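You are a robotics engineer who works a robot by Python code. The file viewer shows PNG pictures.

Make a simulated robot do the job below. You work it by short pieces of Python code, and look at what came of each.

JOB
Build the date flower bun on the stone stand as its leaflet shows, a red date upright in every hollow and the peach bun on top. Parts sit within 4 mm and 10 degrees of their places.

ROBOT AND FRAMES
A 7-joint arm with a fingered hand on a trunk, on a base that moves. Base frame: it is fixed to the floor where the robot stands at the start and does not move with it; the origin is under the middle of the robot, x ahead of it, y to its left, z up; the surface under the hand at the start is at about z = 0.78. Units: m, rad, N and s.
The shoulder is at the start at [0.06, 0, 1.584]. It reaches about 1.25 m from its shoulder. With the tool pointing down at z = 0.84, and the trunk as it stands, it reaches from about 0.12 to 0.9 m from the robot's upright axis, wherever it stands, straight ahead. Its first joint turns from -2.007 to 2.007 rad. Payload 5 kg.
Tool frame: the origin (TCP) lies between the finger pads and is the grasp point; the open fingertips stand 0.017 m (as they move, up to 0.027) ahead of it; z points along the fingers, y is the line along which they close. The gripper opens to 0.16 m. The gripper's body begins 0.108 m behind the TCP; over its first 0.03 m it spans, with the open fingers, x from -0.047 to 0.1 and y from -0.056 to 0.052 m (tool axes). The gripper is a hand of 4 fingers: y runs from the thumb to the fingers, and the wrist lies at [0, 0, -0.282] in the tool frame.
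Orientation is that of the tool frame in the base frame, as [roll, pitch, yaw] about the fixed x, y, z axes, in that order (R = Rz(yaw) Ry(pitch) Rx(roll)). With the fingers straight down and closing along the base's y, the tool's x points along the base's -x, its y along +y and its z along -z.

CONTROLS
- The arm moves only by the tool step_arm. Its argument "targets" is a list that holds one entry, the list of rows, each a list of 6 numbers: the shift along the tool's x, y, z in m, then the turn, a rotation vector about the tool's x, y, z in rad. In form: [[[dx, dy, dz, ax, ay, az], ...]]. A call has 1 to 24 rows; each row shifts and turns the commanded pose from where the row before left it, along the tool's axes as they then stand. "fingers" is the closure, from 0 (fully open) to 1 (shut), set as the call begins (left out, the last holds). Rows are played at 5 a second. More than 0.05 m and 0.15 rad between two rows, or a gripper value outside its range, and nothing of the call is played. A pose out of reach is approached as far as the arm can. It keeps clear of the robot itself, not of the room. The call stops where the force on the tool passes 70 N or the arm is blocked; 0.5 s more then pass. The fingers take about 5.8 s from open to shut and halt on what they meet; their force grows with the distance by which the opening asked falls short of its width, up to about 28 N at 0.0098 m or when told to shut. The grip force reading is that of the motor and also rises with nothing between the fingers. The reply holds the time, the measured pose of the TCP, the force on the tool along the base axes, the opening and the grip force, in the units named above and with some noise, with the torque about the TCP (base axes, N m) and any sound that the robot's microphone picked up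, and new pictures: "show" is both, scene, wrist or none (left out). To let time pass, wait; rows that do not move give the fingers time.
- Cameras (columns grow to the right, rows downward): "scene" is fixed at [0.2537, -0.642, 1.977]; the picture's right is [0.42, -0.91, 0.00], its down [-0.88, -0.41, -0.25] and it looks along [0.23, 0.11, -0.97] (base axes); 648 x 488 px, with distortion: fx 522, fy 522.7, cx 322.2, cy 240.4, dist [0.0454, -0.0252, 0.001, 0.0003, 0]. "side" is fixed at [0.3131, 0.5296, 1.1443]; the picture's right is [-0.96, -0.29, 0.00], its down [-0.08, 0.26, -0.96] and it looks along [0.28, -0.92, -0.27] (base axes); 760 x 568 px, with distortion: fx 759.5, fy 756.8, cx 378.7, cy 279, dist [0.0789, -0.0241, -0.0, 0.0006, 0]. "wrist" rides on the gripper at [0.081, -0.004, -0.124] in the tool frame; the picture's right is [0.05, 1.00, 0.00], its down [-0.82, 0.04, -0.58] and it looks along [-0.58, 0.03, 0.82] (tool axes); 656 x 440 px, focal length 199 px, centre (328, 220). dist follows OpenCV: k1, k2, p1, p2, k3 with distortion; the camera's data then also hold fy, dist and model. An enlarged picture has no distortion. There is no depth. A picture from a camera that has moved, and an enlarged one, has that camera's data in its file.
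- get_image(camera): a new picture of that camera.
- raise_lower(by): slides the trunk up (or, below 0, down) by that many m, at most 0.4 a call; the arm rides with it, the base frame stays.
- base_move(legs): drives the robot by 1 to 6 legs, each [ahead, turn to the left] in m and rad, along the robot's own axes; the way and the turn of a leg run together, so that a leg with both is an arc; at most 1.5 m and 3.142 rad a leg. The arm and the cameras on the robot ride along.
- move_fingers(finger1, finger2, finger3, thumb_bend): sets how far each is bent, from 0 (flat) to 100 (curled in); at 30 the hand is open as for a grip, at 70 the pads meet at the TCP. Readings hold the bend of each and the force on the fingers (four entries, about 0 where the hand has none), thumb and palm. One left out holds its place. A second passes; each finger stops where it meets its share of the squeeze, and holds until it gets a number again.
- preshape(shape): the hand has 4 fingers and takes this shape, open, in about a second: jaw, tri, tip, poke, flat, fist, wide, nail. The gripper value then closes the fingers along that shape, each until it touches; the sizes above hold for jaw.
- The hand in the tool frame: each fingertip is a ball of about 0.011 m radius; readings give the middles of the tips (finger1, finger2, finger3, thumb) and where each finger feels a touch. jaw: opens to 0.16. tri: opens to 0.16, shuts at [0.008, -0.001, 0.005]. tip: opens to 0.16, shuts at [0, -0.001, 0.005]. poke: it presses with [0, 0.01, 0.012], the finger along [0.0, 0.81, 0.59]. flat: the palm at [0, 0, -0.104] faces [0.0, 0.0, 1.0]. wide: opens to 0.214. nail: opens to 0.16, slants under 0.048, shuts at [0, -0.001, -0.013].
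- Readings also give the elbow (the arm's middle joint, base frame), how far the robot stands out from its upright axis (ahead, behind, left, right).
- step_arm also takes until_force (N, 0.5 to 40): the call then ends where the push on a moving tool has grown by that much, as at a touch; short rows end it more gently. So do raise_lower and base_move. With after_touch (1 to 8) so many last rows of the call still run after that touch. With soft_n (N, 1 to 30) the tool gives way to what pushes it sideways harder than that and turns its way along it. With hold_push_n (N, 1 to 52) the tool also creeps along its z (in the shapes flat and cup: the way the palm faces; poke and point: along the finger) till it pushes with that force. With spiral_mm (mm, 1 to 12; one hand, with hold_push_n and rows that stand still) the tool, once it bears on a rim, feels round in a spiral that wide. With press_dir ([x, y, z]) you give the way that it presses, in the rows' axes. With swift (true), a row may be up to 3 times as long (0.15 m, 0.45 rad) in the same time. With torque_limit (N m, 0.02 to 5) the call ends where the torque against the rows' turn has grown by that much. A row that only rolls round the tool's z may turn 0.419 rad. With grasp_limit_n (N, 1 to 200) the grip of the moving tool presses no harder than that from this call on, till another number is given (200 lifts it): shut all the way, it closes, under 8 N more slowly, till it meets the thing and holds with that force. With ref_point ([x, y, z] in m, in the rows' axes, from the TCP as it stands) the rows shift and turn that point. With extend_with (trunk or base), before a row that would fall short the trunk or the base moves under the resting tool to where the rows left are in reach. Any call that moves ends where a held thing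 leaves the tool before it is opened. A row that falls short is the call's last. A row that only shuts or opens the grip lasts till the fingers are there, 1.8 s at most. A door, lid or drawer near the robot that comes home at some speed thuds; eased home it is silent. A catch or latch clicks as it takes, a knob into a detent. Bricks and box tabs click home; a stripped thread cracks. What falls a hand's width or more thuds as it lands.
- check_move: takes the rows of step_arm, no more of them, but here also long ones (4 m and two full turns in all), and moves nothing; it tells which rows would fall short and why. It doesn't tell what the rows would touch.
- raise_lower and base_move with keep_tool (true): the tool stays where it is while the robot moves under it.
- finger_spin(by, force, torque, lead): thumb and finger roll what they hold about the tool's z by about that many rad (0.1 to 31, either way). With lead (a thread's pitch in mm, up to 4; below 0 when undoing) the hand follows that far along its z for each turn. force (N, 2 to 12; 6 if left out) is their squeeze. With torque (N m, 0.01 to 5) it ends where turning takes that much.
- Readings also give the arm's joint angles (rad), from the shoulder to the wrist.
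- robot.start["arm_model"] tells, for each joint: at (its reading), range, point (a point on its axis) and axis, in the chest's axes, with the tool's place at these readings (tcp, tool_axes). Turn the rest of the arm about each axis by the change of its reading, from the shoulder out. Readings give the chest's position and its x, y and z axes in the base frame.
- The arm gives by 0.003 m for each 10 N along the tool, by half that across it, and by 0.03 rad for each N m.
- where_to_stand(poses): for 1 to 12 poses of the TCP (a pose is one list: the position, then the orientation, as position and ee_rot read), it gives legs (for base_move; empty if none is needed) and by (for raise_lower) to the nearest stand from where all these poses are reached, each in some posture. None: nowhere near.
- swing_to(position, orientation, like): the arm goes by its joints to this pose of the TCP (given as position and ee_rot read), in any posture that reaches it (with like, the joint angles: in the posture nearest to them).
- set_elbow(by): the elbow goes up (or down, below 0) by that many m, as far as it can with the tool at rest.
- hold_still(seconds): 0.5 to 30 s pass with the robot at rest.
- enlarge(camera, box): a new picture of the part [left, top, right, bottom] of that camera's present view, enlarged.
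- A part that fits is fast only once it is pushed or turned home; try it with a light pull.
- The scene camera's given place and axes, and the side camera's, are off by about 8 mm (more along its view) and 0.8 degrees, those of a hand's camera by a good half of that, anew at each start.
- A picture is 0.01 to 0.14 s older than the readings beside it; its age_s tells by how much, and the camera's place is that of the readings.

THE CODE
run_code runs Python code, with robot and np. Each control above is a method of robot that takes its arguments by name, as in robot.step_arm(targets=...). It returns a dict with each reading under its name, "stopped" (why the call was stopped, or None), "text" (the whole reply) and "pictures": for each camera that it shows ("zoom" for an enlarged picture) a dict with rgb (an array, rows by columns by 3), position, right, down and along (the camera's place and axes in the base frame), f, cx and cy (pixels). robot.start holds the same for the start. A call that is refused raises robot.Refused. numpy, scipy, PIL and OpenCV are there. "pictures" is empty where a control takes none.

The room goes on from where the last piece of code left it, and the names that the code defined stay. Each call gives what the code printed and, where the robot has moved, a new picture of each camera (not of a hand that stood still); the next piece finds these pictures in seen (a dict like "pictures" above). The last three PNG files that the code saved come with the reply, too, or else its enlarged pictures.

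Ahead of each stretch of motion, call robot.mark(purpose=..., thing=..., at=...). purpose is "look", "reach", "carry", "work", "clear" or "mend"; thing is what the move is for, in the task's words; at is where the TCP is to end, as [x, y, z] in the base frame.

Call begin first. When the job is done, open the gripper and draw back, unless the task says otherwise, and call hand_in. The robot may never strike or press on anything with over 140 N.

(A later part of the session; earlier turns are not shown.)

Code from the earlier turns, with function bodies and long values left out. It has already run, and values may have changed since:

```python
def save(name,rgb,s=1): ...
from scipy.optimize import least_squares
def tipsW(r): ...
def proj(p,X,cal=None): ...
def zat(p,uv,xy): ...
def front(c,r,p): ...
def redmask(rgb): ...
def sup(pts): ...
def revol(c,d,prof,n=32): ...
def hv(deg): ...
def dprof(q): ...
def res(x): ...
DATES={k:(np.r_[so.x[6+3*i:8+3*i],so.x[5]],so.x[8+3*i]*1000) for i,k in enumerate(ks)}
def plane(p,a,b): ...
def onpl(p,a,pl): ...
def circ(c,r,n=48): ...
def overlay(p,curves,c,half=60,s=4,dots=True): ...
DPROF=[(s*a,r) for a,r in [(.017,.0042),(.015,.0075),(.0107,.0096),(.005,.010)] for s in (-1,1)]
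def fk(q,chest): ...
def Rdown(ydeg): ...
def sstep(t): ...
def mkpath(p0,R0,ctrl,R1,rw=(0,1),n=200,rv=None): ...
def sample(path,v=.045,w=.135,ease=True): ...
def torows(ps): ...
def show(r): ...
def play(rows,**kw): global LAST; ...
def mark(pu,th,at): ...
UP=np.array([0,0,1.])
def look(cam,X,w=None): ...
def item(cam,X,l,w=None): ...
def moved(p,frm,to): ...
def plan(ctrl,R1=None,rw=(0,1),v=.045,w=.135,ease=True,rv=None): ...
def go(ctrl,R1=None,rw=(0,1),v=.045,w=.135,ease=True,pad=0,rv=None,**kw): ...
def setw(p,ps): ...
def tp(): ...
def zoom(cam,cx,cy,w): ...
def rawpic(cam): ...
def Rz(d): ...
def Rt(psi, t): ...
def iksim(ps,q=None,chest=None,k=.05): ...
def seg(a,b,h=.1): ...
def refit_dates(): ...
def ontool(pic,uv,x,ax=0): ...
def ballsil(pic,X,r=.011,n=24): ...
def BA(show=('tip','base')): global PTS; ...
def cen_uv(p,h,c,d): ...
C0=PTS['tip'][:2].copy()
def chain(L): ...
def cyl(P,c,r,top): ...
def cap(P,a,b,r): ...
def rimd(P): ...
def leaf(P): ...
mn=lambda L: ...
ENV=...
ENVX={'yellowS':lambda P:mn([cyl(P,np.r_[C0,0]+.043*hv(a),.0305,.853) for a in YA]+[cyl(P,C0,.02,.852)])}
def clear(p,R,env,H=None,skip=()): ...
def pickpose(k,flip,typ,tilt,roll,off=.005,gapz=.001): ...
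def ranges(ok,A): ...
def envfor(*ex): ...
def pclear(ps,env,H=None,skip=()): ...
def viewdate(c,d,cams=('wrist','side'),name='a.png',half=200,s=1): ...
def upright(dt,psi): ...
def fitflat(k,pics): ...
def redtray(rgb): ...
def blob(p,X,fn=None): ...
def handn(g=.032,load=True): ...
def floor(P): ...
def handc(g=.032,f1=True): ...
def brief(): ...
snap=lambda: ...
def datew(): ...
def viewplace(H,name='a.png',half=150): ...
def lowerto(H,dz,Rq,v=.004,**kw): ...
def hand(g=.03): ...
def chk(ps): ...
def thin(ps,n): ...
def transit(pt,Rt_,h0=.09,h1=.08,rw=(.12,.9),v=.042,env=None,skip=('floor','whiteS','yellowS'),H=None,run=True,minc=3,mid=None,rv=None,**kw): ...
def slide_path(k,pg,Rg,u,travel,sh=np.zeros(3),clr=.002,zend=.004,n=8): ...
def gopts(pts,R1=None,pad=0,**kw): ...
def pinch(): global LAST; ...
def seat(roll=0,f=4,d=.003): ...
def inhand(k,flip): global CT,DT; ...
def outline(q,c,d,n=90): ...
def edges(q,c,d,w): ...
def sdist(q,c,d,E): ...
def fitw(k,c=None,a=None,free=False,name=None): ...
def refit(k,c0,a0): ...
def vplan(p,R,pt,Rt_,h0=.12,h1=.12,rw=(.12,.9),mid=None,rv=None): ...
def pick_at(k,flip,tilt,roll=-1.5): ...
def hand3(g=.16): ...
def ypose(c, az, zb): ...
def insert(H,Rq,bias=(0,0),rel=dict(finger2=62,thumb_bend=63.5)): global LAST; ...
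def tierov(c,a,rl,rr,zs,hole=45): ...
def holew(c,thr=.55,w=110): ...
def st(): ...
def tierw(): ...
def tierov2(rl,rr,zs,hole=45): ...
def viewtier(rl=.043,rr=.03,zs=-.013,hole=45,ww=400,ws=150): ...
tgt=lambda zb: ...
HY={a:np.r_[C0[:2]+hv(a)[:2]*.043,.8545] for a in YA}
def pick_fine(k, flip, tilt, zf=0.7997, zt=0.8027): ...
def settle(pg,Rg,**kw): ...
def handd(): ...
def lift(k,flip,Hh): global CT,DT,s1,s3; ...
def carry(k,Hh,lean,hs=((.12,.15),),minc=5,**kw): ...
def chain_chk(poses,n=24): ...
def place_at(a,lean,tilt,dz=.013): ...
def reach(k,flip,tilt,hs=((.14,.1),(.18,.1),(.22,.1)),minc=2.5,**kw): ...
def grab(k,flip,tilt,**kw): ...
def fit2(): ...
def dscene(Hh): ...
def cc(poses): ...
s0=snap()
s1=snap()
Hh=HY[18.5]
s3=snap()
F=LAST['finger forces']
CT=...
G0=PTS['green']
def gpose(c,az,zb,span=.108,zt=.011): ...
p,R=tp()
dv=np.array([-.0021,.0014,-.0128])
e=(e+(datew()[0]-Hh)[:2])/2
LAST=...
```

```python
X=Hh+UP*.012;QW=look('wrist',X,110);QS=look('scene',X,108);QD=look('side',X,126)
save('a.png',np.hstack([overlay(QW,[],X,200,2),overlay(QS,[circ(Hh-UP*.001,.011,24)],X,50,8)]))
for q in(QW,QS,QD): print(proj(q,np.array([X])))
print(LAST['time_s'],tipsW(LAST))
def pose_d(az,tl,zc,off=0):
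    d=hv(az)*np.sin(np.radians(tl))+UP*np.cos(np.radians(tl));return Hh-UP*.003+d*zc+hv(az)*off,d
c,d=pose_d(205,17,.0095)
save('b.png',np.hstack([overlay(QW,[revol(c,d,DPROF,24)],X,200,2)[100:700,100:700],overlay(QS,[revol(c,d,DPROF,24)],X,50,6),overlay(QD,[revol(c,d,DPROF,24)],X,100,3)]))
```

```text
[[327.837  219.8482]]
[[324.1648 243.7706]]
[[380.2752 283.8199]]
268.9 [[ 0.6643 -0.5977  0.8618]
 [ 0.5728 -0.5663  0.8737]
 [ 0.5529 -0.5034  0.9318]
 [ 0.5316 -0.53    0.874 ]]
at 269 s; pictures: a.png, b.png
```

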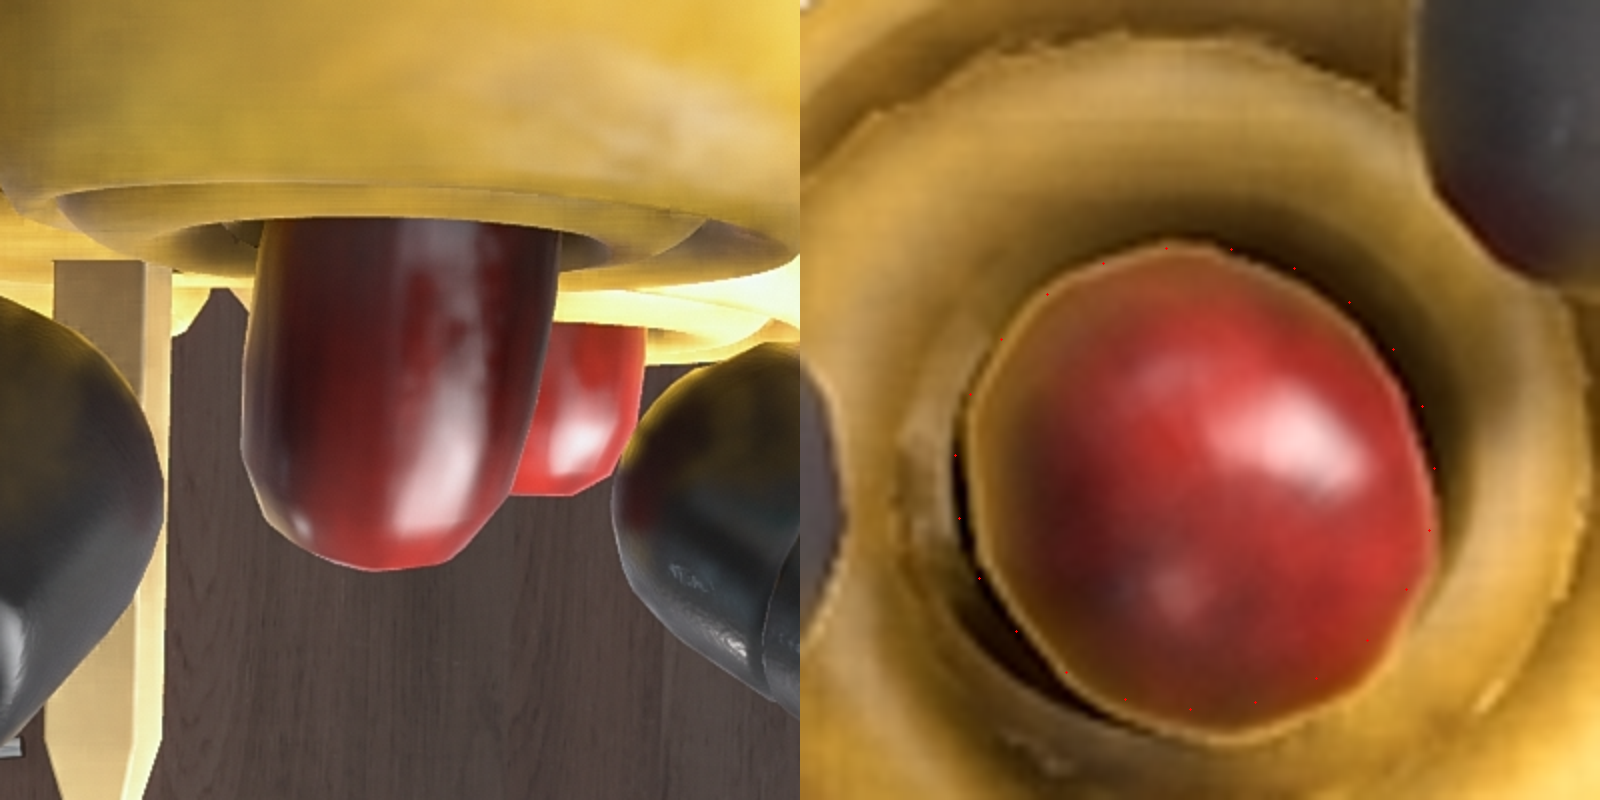

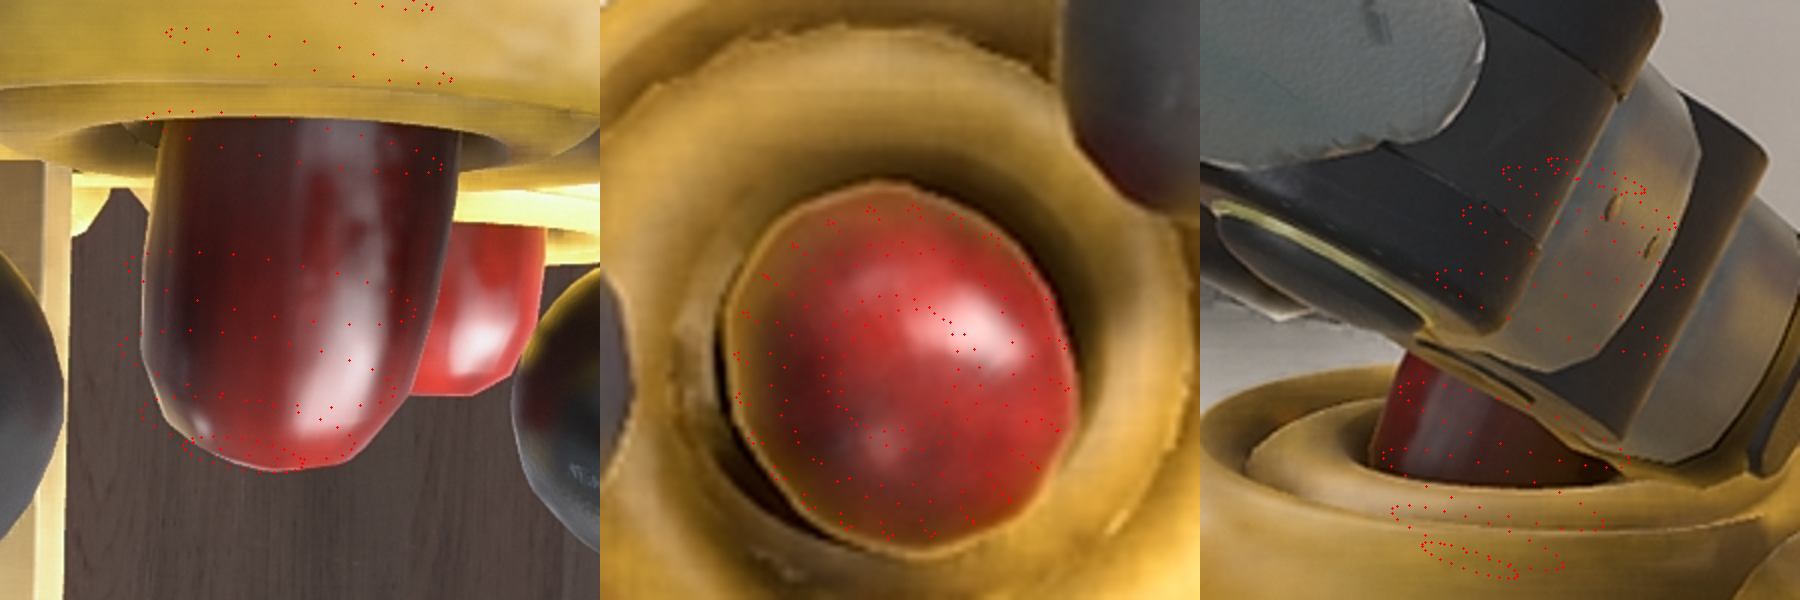

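```python
def px(q,pts,c0,s): return proj(q,np.array([X]))[0].round()+(np.array(pts,float)-c0+.5)/s-.5
ES=px(QS,[(1180,240),(1260,260),(1350,322),(1405,402),(1440,520),(1435,575),(1370,680),(1245,742),(1170,738),(1065,675),(985,555),(968,430),(1000,350),(1070,280)],(1200,400),8)
EW=px(QW,[(265,222),(246,340),(241,445),(265,520),(320,558),(380,571),(447,560),(512,485),(545,365),(560,235)],(400,400),2)
ED=px(QD,[(1368,465),(1383,400),(1408,348)],(1500,300),3)
def gd(x): d=np.array([x[3]*20,x[4]*20,1]);return Hh+x[:3],d/np.linalg.norm(d)
def res(x):
    c,d=gd(x);return np.r_[sdist(QS,c,d,ES)*2,sdist(QW,c+x[5:8],d,EW)/2,sdist(QD,c,d,ED),x[5:8]*1000]
so=least_squares(res,[-.002,-.001,.006,-.014,-.01,0,0,0],x_scale=.001);cL,dL=gd(so.x)
print(so.x.round(4),np.std(so.fun),'lean',np.degrees(np.arccos(dL[2])),'az',np.degrees(np.arctan2(dL[1],dL[0]))%360)
p,R=tp();mid=np.array([0,.002,.006]);tg=cL+dL*(.8715-cL[2])/dL[2]+hv(230)*.001;pm=tg-R@mid;print(tg-Hh,pm-p)
for e in('skewer','y108','y288','yellowS'): print(clear(pm,R,{e:ENV[e]},hand(.033)))
```

```text
[-0.0022 -0.0011  0.0057 -0.0201 -0.014   0.0006 -0.0008  0.0006] 0.5741796477595684 lean 26.083469121909374 az 214.92579138984902
[-0.0074 -0.005   0.017 ] [-0.0116 -0.0111 -0.0039]
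(0.012907880219472968, 'tht', 'skewer')
(0.0032040011934196776, 'tht', 'y108')
(0.028281329592666153, 'f2t', 'y288')
(0.0034470182982758732, 'tht', 'yellowS')
at 269 s; pictures: none, as the robot has not moved
```

```python
Rm=Rz(-8)@R;tg=Hh+[-.0066,-.0044,.0183]
mark('mend','red date',tg-Rm@mid)
LAST=robot.move_fingers(finger1=6,finger2=62.5,thumb_bend=64.5);brief()
T=np.array(LAST['fingertips']);mid=(T[1]+T[3])/2+[0,.0007,0];pm=tg-Rm@mid;print(mid,chk([tp(),(pm,Rm)]),clear(pm,Rm,envfor('dE','yellowS'),hand(.03)))
if chk([tp(),(pm,Rm)]).startswith('every'):
    go([pm],Rm,v=.005,w=.05);brief()
def viewL(name='a.png'):
    X=Hh+UP*.012;save(name,np.hstack([overlay(look(cam,X,w),[circ(Hh-UP*.001,.011,24)],X,150,2) for cam,w in(('wrist',150),('side',126),('scene',108))]))
viewL()
```

```text
270.2 z 0.8786 ballz [0.874  0.8741] y 0.03 -0.0284 F 0.1 0.0 W [0.07, -0.03, 0.09] touch [None, None] [11.0, 59.0, 100.0, 66.0]
[-0.0003  0.0015  0.0088] every row is in reach (0.01092306960276489, 'tht', 'y108')
{'stopped': None, 'time_s': 271.7, 'position': [0.5476, -0.5512, 0.8763], 'ee_rot': [3.108, 0.995, 0.71], 'wrist_force': [-0.1, 0.2, 1.2], 'wrist_torque': [-0.01, 0.01, -0.01], 'finger_gap': 0.1107, 'grip_force': 0.6, 'finger forces': [0.0, 0.1, 0.0, 0.0, 0.3, 0.1], 'joint angles': [0.202, 1.73, -0.658, 0.997, -0.197, 0.995, 0.707]} tips [-0.0003, 0.0334, 0.0103] [0.0004, -0.0306, 0.0077] {'touch': [None, None, None, [0.0078, -0.0359, 0.0231]], "joints allow a turn about the tool's z of": [2.618, -4.014]}
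rows 5 at [ 0.5476 -0.5512  0.8763] err [-0.0006 -0.0005 -0.0011] [-0.0002  0.0011  0.0008]
271.7 z 0.8763 ballz [0.8716 0.8712] y 0.0334 -0.0306 F 0.1 0.3 W [-0.1, 0.2, 1.2] touch [None, ([0.0078, -0.0359, 0.0231], np.float64(0.8565))] [27.0, 58.0, 100.0, 65.0]
at 272 s; pictures: scene, wrist, side, a.png
```

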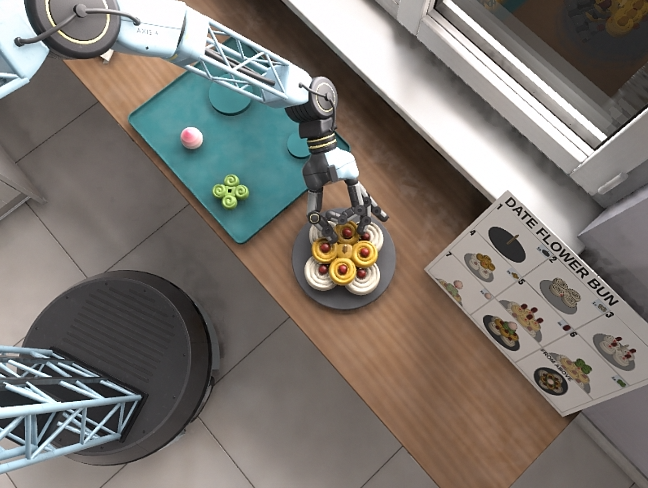

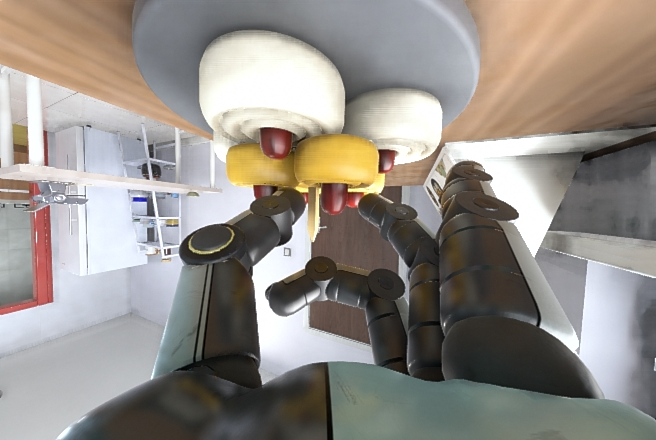

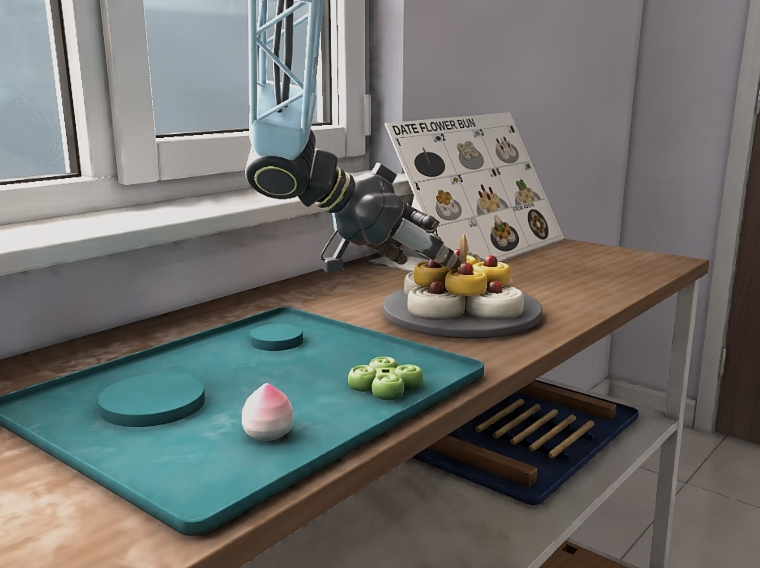

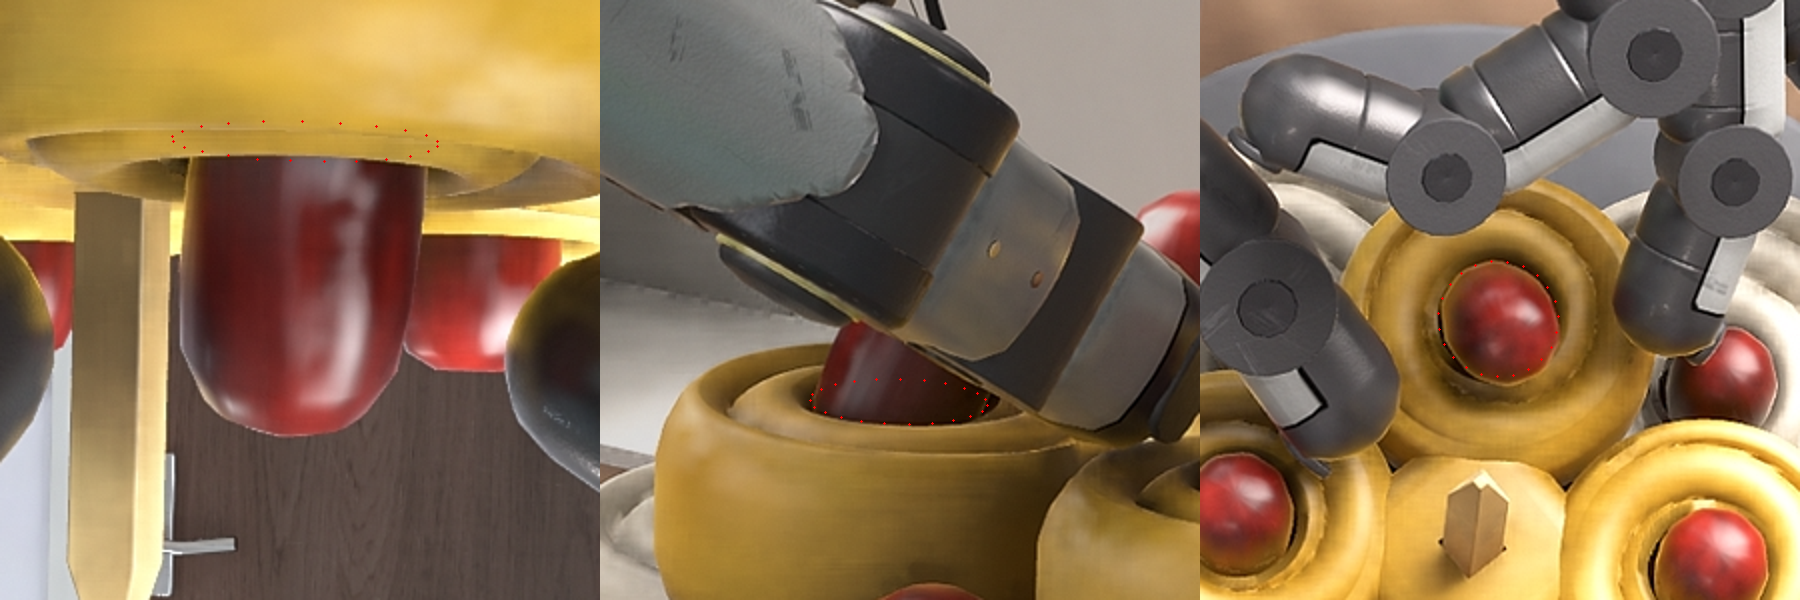

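```python
p,R=tp();mark('mend','red date',p+UP*.017)
gopts([p+UP*.008+R[:,1]*.002,p+UP*.017+R[:,1]*.002],pad=2);st();viewL()
```

```text
{'stopped': None, 'time_s': 273.0, 'position': [0.5491, -0.5521, 0.8928], 'ee_rot': [3.107, 0.995, 0.709], 'wrist_force': [-0.4, -0.4, 0.1], 'wrist_torque': [0.01, -0.01, -0.01], 'finger_gap': 0.0994, 'grip_force': 0.1, 'finger forces': [0.0, 0.0, 0.0, 0.1, 0.0, 0.1], 'joint angles': [0.194, 1.698, -0.661, 1.033, -0.201, 0.986, 0.698]} tips [-0.0003, 0.0334, 0.0103] [-0.0002, -0.0269, 0.0052] {'mean force': [0.07, 0.08, 0.35], "joints allow a turn about the tool's z of": [2.618, -4.014]}
err [ 0.0002  0.0006 -0.0005]
273.0 [ 0.5491 -0.5521  0.8928] F [0.0, 0.0, 0.0, 0.1, 0.0, 0.1] W [0.07, 0.08, 0.35] bend [32.0, 58.0, 100.0, 64.0] y [0.0828, 0.0334, -0.0257, -0.0269] ballz [0.8631 0.8881 0.946  0.8896] touch []
at 273 s; pictures: scene, wrist, side, a.png
```

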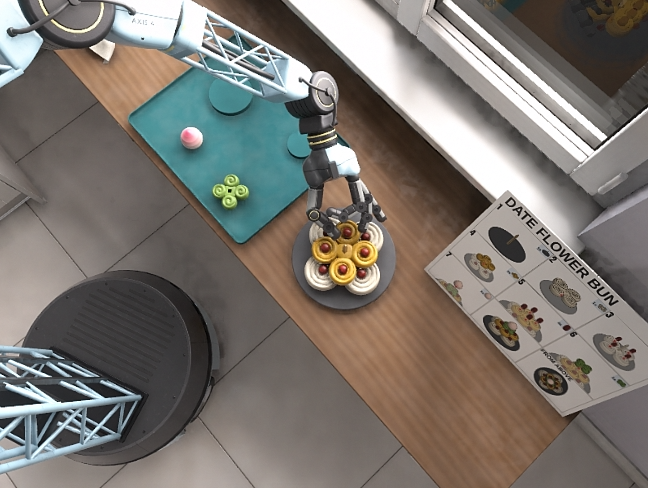

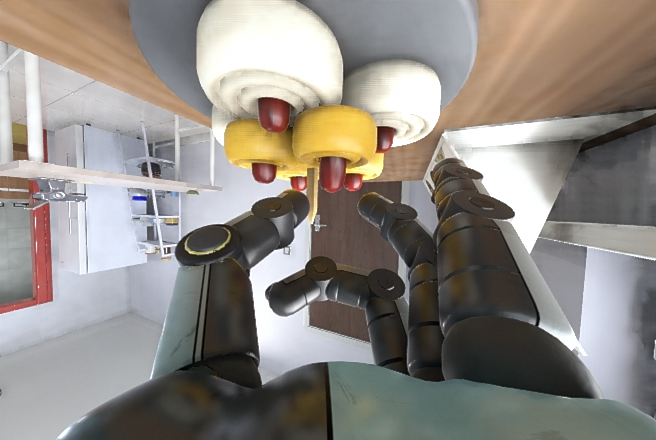

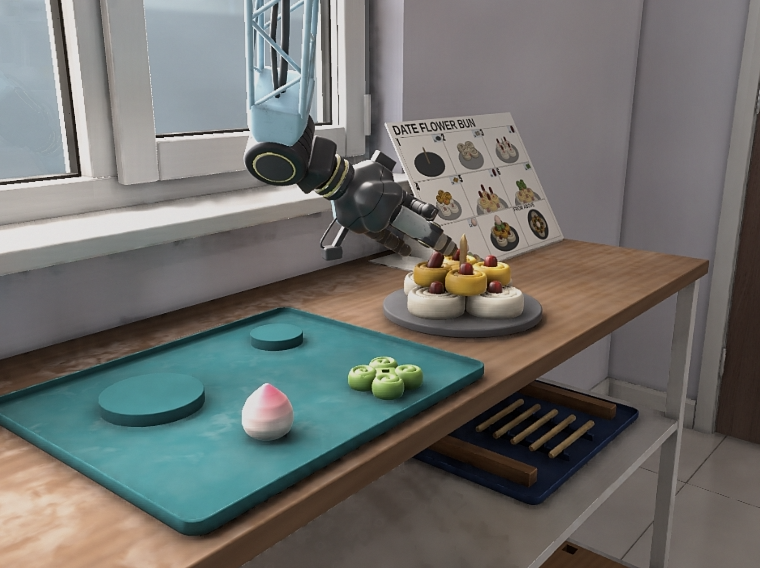

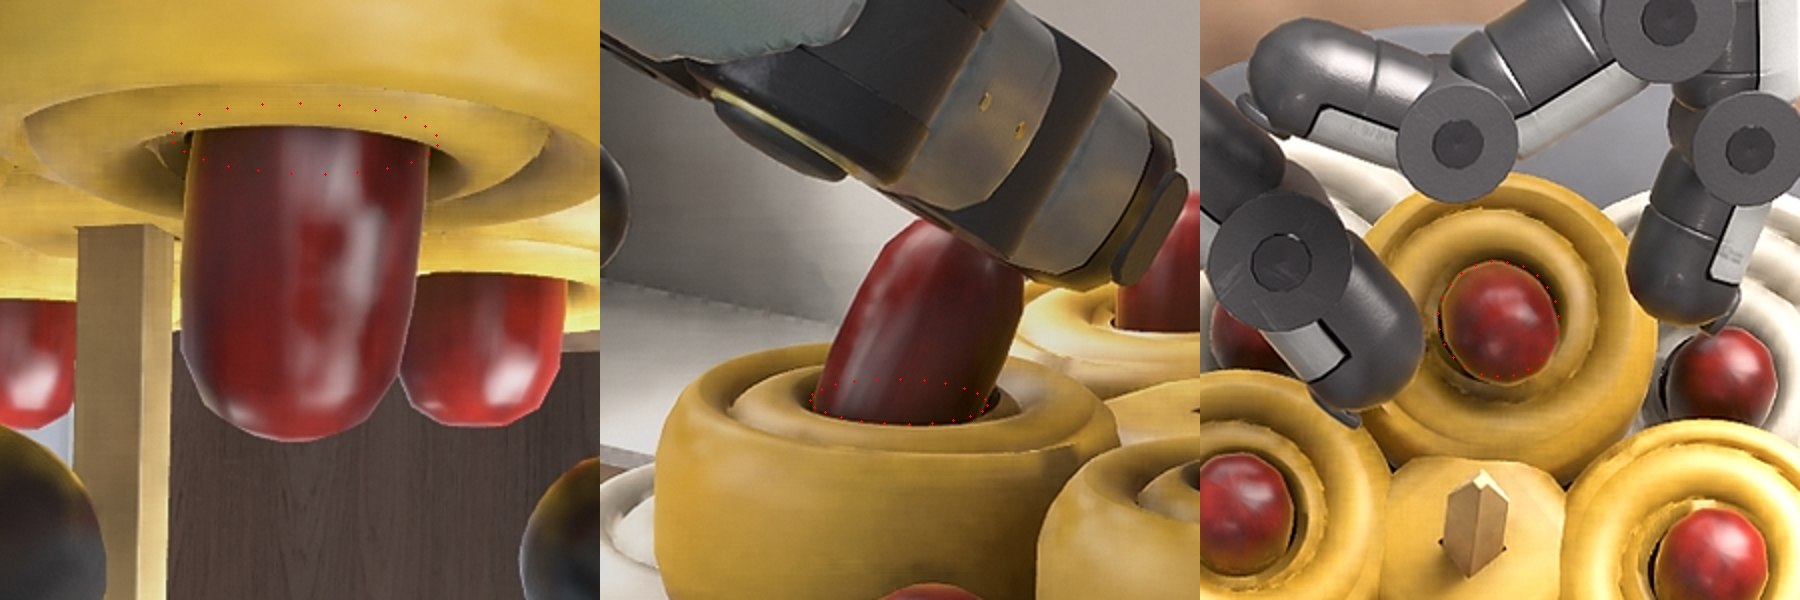

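```python
for i in range(5):
    y0=[t[1] for t in LAST['fingertips']];LAST=robot.hold_still(seconds=.7);st();y1=[t[1] for t in LAST['fingertips']]
    if y1[1]<.0295 and abs(y1[1]-y0[1])<.001: break
```

```text
273.7 [ 0.5491 -0.5521  0.8927] F [0.0, 0.0, 0.0, 0.0, 0.0, 0.1] W [0.02, -0.35, 0.01] bend [32.0, 58.0, 100.0, 64.0] y [0.0855, 0.0334, -0.0257, -0.0252] ballz [0.8632 0.888  0.9459 0.8901] touch []
274.4 [ 0.5491 -0.5521  0.8927] F [0.0, 0.0, 0.1, 0.0, 0.1, 0.0] W [-0.13, 0.27, 0.26] bend [31.0, 58.0, 100.0, 64.0] y [0.0861, 0.0334, -0.0257, -0.0252] ballz [0.8639 0.888  0.9459 0.8901] touch []
275.1 [ 0.5491 -0.5521  0.8927] F [0.0, 0.0, 0.0, 0.0, 0.0, 0.0] W [0.25, -0.08, 0.24] bend [30.0, 58.0, 100.0, 64.0] y [0.0901, 0.0334, -0.0257, -0.0252] ballz [0.8636 0.888  0.9459 0.8901] touch []
275.8 [ 0.5491 -0.5521  0.8927] F [0.1, 0.1, 0.0, 0.0, 0.0, 0.0] W [0.19, 0.01, 0.14] bend [27.0, 58.0, 100.0, 64.0] y [0.0929, 0.0334, -0.0257, -0.0252] ballz [0.8656 0.888  0.9459 0.8901] touch []
276.5 [ 0.5491 -0.5521  0.8927] F [0.1, 0.0, 0.0, 0.1, 0.1, 0.1] W [-0.25, -0.5, -0.05] bend [23.0, 58.0, 100.0, 64.0] y [0.0989, 0.0334, -0.0257, -0.0252] ballz [0.8665 0.888  0.9459 0.8901] touch []
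at 276 s; pictures: scene, wrist, side
```

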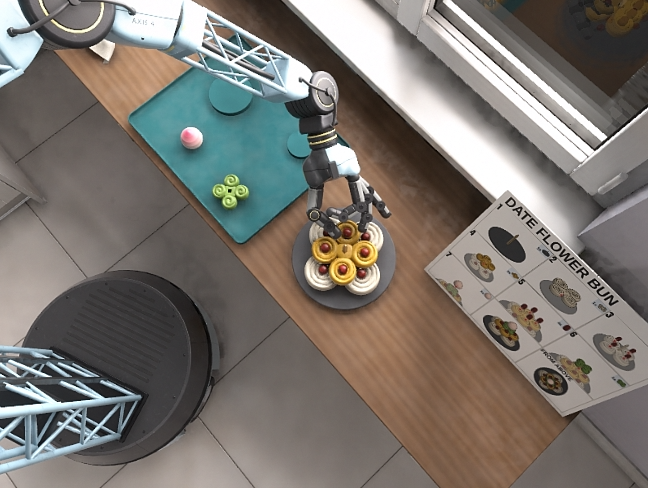

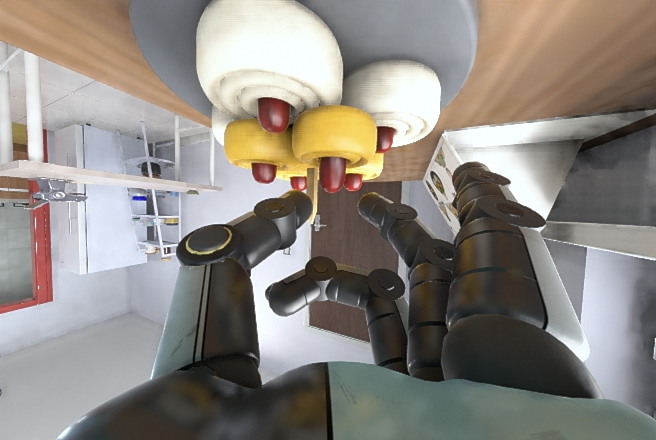

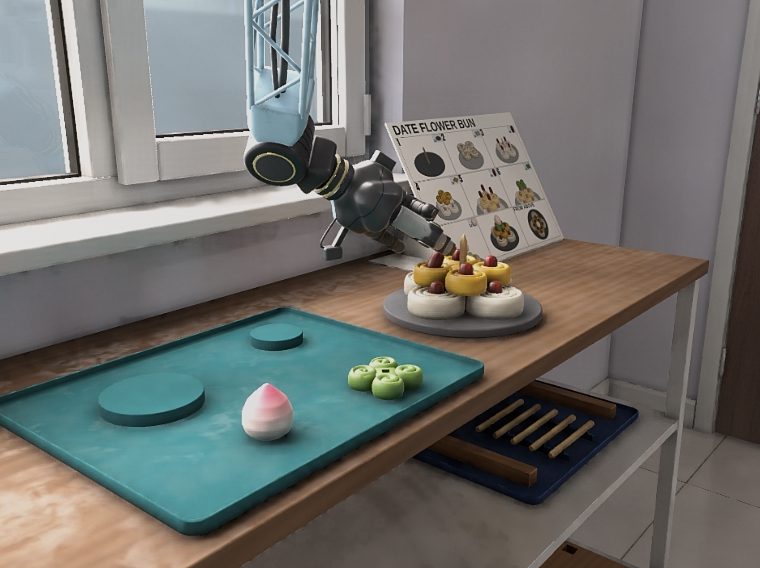

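```python
p,R=tp();mid=np.array([0,.0033,.006]);pm=Hh+[-.0066,-.0044,0]-R@mid;pm[2]=.8762
mark('mend','red date',pm);print(pm-p)
go([pm],R,v=.005);st();viewL('b.png')
if max(LAST['finger forces'])<.3 and np.linalg.norm((tp()[0]-pm)[:2])<.0025:
    LAST=robot.move_fingers(finger2=70,thumb_bend=71);brief()
    for i in range(12):
        F=LAST['finger forces']
        if min(F[1],F[4])>=.6 or max(F)>1.5: break
        LAST=robot.hold_still(seconds=.5);brief()
    viewL()
```

```text
[-0.0039  0.0011 -0.0165]
{'stopped': None, 'time_s': 277.9, 'position': [0.5452, -0.5509, 0.8777], 'ee_rot': [3.107, 0.993, 0.711], 'wrist_force': [-0.6, -0.2, 0.1], 'wrist_torque': [0.01, -0.01, 0.02], 'finger_gap': 0.0962, 'grip_force': 0.1, 'finger forces': [0.0, 0.1, 0.1, 0.0, 0.0, 0.0], 'joint angles': [0.199, 1.726, -0.66, 1.007, -0.197, 0.988, 0.707]} tips [-0.0003, 0.0334, 0.0103] [-0.0001, -0.0252, 0.004] {"joints allow a turn about the tool's z of": [2.618, -4.014]}
rows 6 at [ 0.5452 -0.5509  0.8777] err [-0.      0.0001  0.0015] [ 0.0013 -0.0015  0.002 ]
277.9 [ 0.5452 -0.5509  0.8777] F [0.0, 0.1, 0.1, 0.0, 0.0, 0.0] W [-0.6, -0.2, 0.1] bend [32.0, 58.0, 100.0, 64.0] y [0.0819, 0.0334, -0.0257, -0.0252] ballz [0.8477 0.873  0.9309 0.8751] touch []
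279.2 z 0.878 ballz [0.8737 0.8755] y 0.0261 -0.0203 F 0.0 0.0 W [-0.01, -0.26, 0.07] touch [None, None] [31.0, 62.0, 100.0, 66.0]
279.7 z 0.878 ballz [0.8732 0.8755] y 0.0229 -0.0179 F 0.2 0.3 W [0.09, 0.08, -0.03] touch [None, None] [31.0, 63.0, 100.0, 67.0]
280.2 z 0.8781 ballz [0.8733 0.8755] y 0.0229 -0.0168 F 0.8 0.9 W [0.1, -0.07, 0.22] touch [([0.0032, 0.0137, 0.0073], np.float64(0.8717)), ([0.0039, -0.0061, 0.0073], np.float64(0.8707))] [30.0, 63.0, 100.0, 68.0]
at 280 s; pictures: scene, wrist, side, b.png, a.png
```

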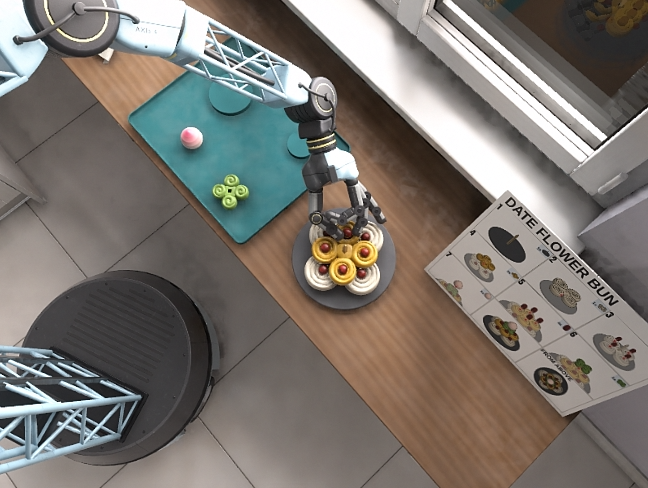

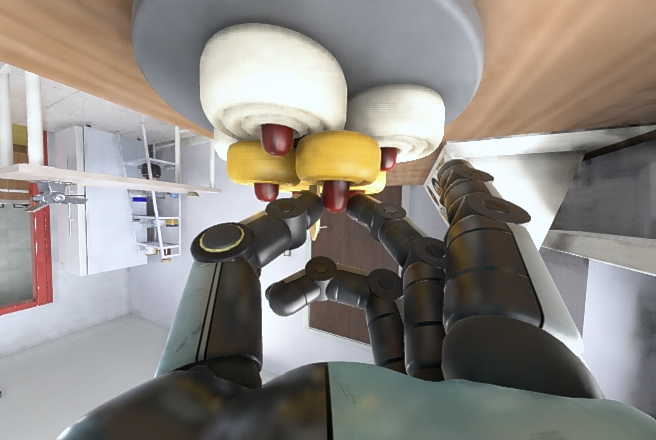

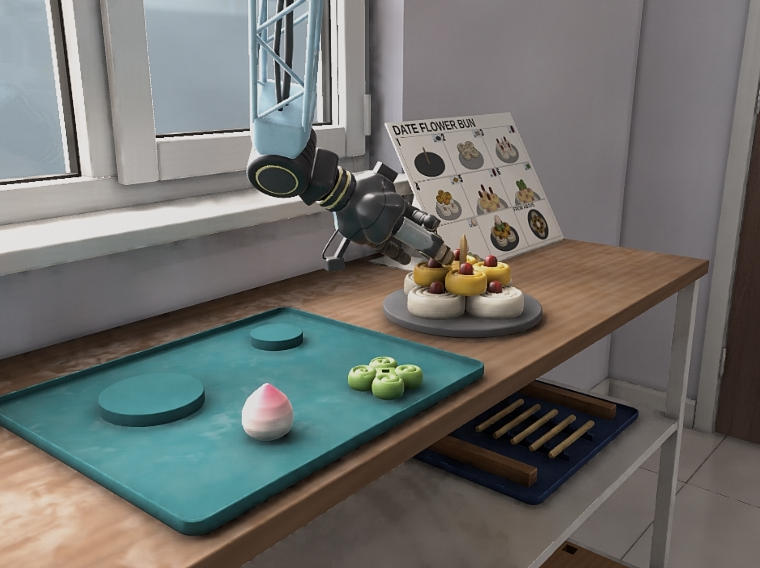

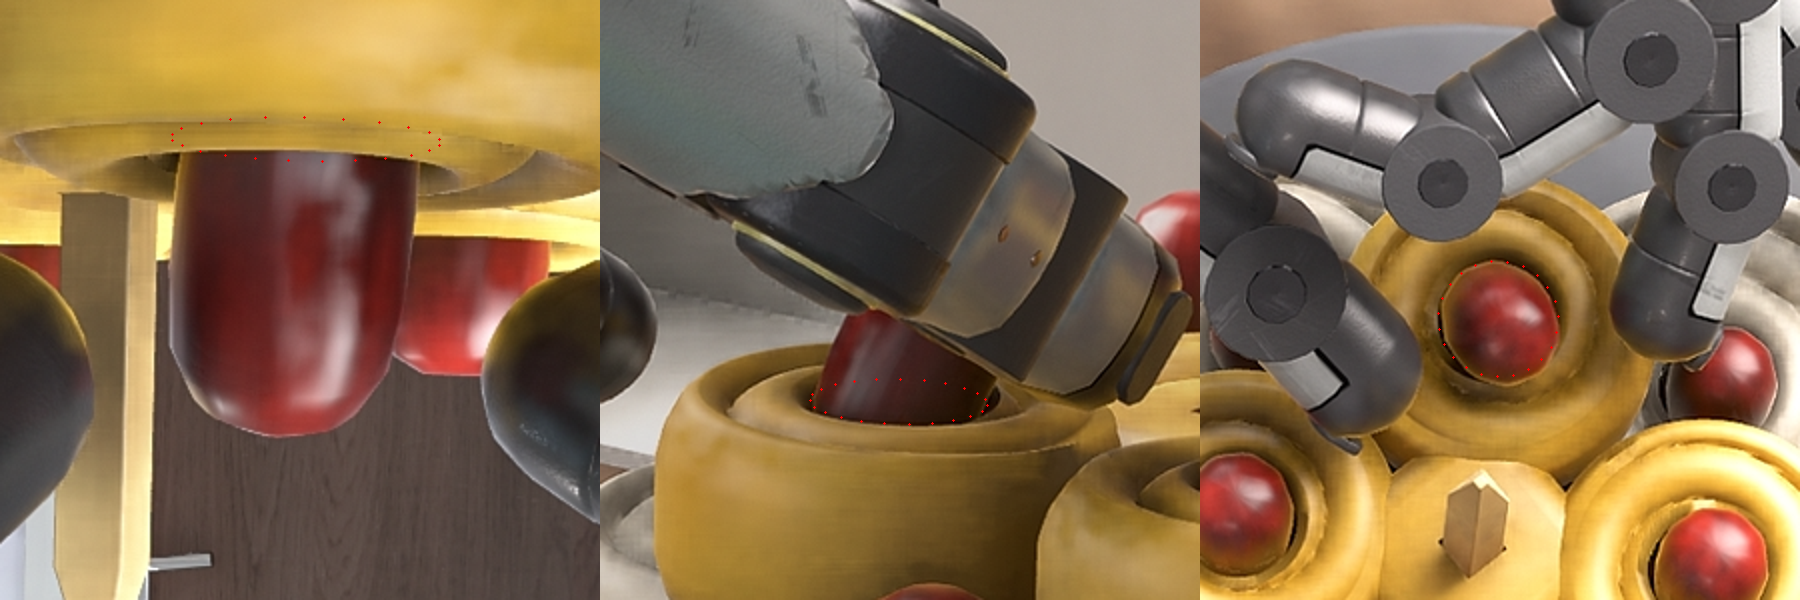

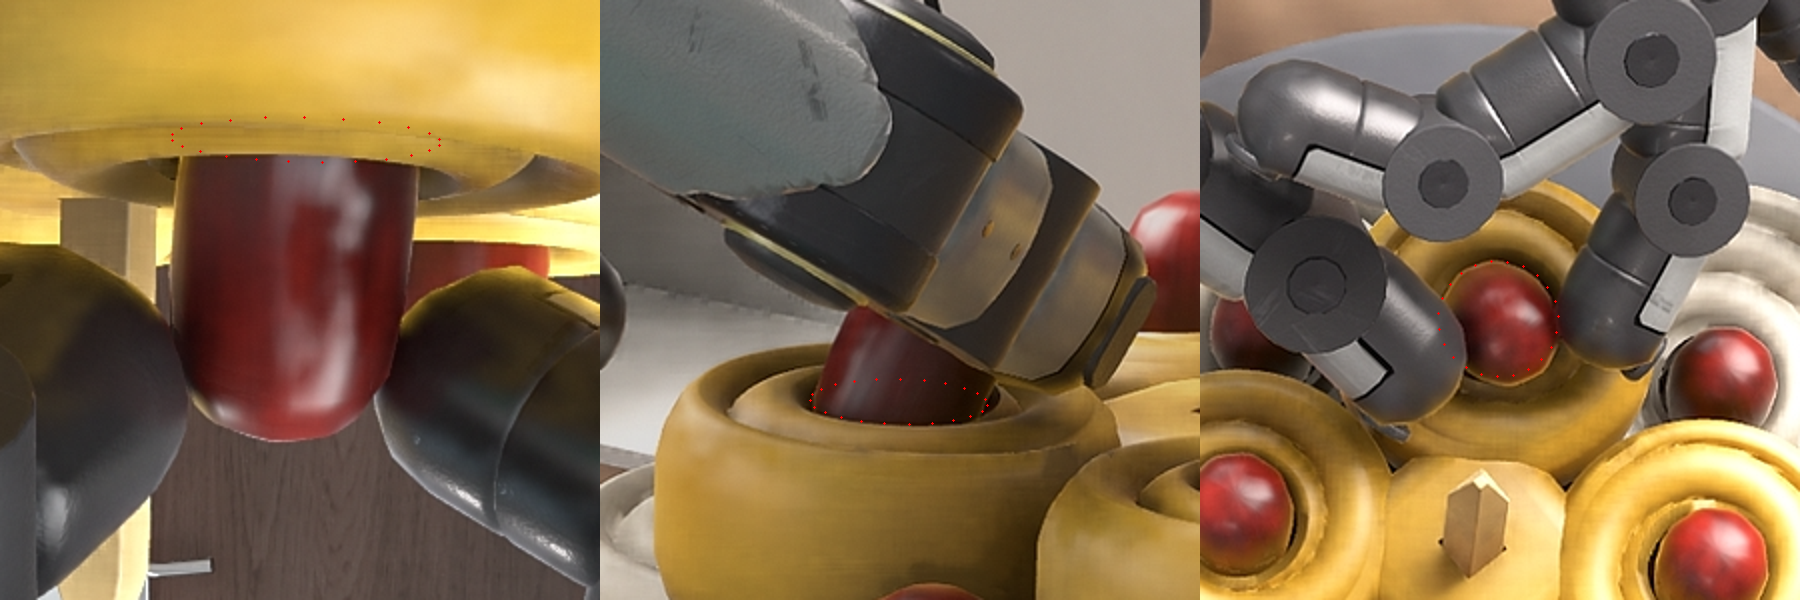

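```python
p,R=tp();u=hv(36)*.0078;mark('mend','red date',p+u-UP*.0035)
gopts([p+u*.25+UP*.0003,p+u*.5+UP*.0002,p+u*.75-UP*.0006,p+u*.92-UP*.002,p+u-UP*.0035]);brief();viewL()
```

```text
{'stopped': 'stopped in row 5: the held thing left the tool; the commanded pose is now the measured one', 'time_s': 281.7, 'position': [0.5511, -0.5462, 0.8738], 'ee_rot': [3.106, 0.994, 0.709], 'wrist_force': [-0.3, -0.4, 2.1], 'wrist_torque': [-0.02, 0.02, 0.02], 'finger_gap': 0.093, 'grip_force': 1.8, 'finger forces': [0.0, 1.9, 0.0, 0.0, 2.2, 0.0], 'joint angles': [0.197, 1.733, -0.656, 0.99, -0.195, 1.002, 0.712]} tips [0.0002, 0.0229, 0.0094] [0.0004, -0.0127, 0.0041] {'touch': [None, [0.0048, 0.0147, 0.011], None, [0.006, -0.0064, 0.0115]], "joints allow a turn about the tool's z of": [2.443, -4.014], 'stopped in row 5': 'the held thing left the tool; the commanded pose is now the measured one'}
err [-0.0004  0.0001 -0.0008]
281.7 z 0.8738 ballz [0.869 0.871] y 0.0229 -0.0127 F 1.9 2.2 W [-0.3, -0.4, 2.1] touch [([0.0048, 0.0147, 0.011], np.float64(0.8641)), ([0.006, -0.0064, 0.0115], np.float64(0.8624))] [29.0, 63.0, 100.0, 70.0]
at 282 s; pictures: scene, wrist, side, a.png
```

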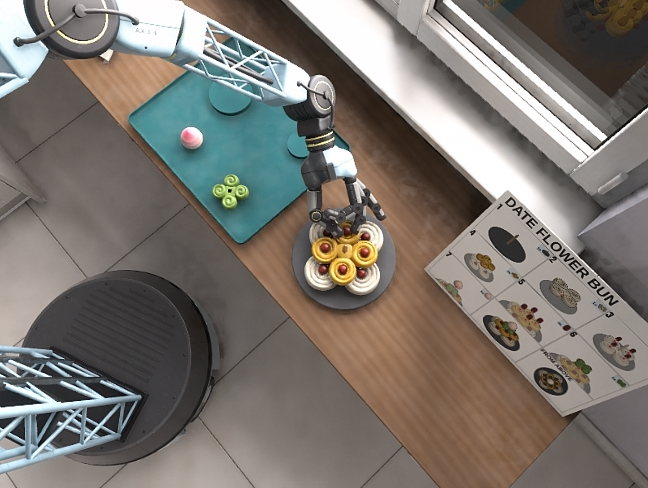

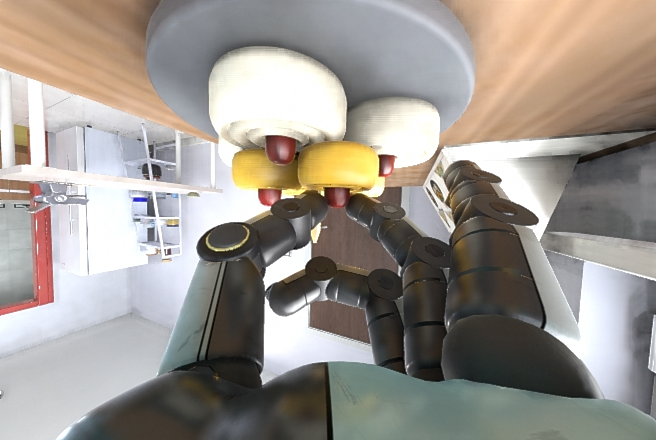

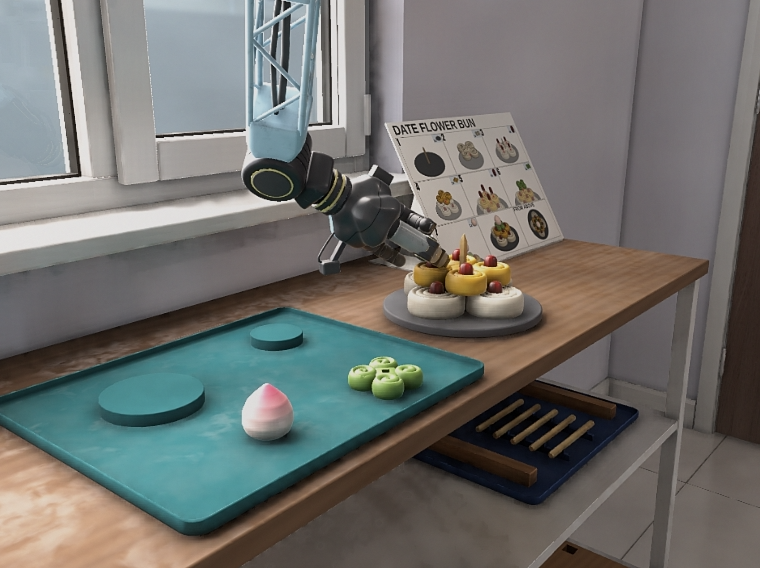

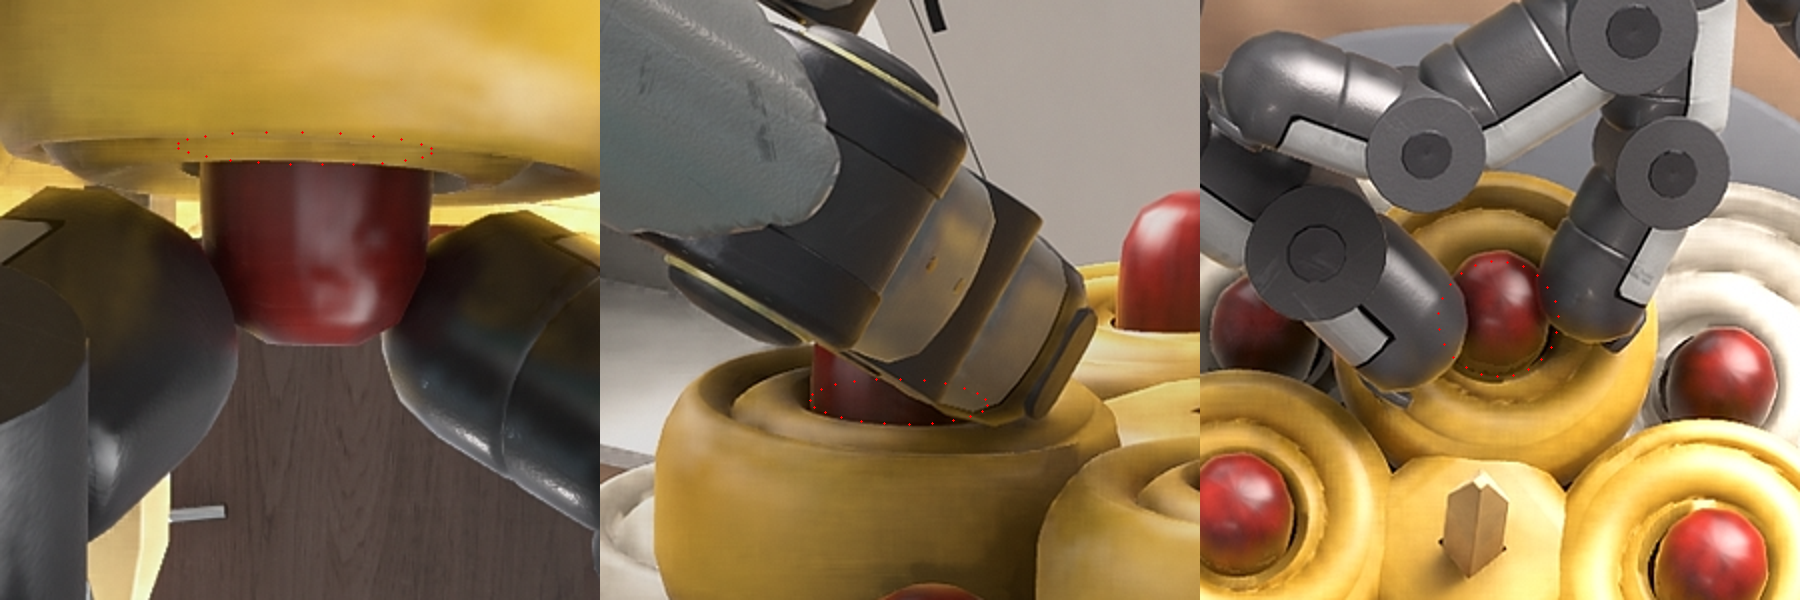

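```python
p,R=tp();mark('clear','red date',p+UP*.06)
gopts([p+UP*.004]);brief()
LAST=robot.move_fingers(finger1=43,finger2=43,thumb_bend=45);st();viewL()
DATES.pop('E');ENV.pop('dE');ENV['y18']=ENVX['y18']
q=look('scene',G0,108);q2=look('side',G0,150)
save('b.png',np.hstack([overlay(q,tierov(G0,22.3,.0265,.018,-.009,0),G0,200,2),overlay(q2,tierov(G0,22.3,.0265,.018,-.009,0),G0,200,2)]))
```

```text
{'stopped': 'stopped in row 1: the held thing left the tool; the commanded pose is now the measured one', 'time_s': 282.6, 'position': [0.5505, -0.5445, 0.8771], 'ee_rot': [3.106, 0.994, 0.709], 'wrist_force': [0.3, 0.0, 0.7], 'wrist_torque': [0.01, 0.02, -0.03], 'finger_gap': 0.0969, 'grip_force': 0.5, 'finger forces': [0.1, 0.3, 0.0, 0.0, 0.3, 0.1], 'joint angles': [0.194, 1.724, -0.656, 1.004, -0.195, 0.997, 0.71]} tips [-0.0009, 0.0222, 0.0096] [-0.0001, -0.0098, 0.0028] {'touch': [None, None, None, [0.0065, -0.0005, 0.0079]], "joints allow a turn about the tool's z of": [2.618, -4.014], 'stopped in row 1': 'the held thing left the tool; the commanded pose is now the measured one'}
err [-0.0006  0.0017 -0.0007]
282.6 z 0.8771 ballz [0.8731 0.8755] y 0.0222 -0.0098 F 0.3 0.3 W [0.3, 0.0, 0.7] touch [None, ([0.0065, -0.0005, 0.0079], np.float64(0.8673))] [23.0, 64.0, 100.0, 71.0]
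283.9 [ 0.5505 -0.5446  0.877 ] F [0.1, 0.0, 0.0, 0.1, 0.0, 0.0] W [0.02, -0.21, 0.09] bend [32.0, 60.0, 100.0, 69.0] y [0.0825, 0.0288, -0.0257, -0.0171] ballz [0.8474 0.8728 0.9302 0.8745] touch []
at 284 s; pictures: scene, wrist, side, a.png, b.png
```

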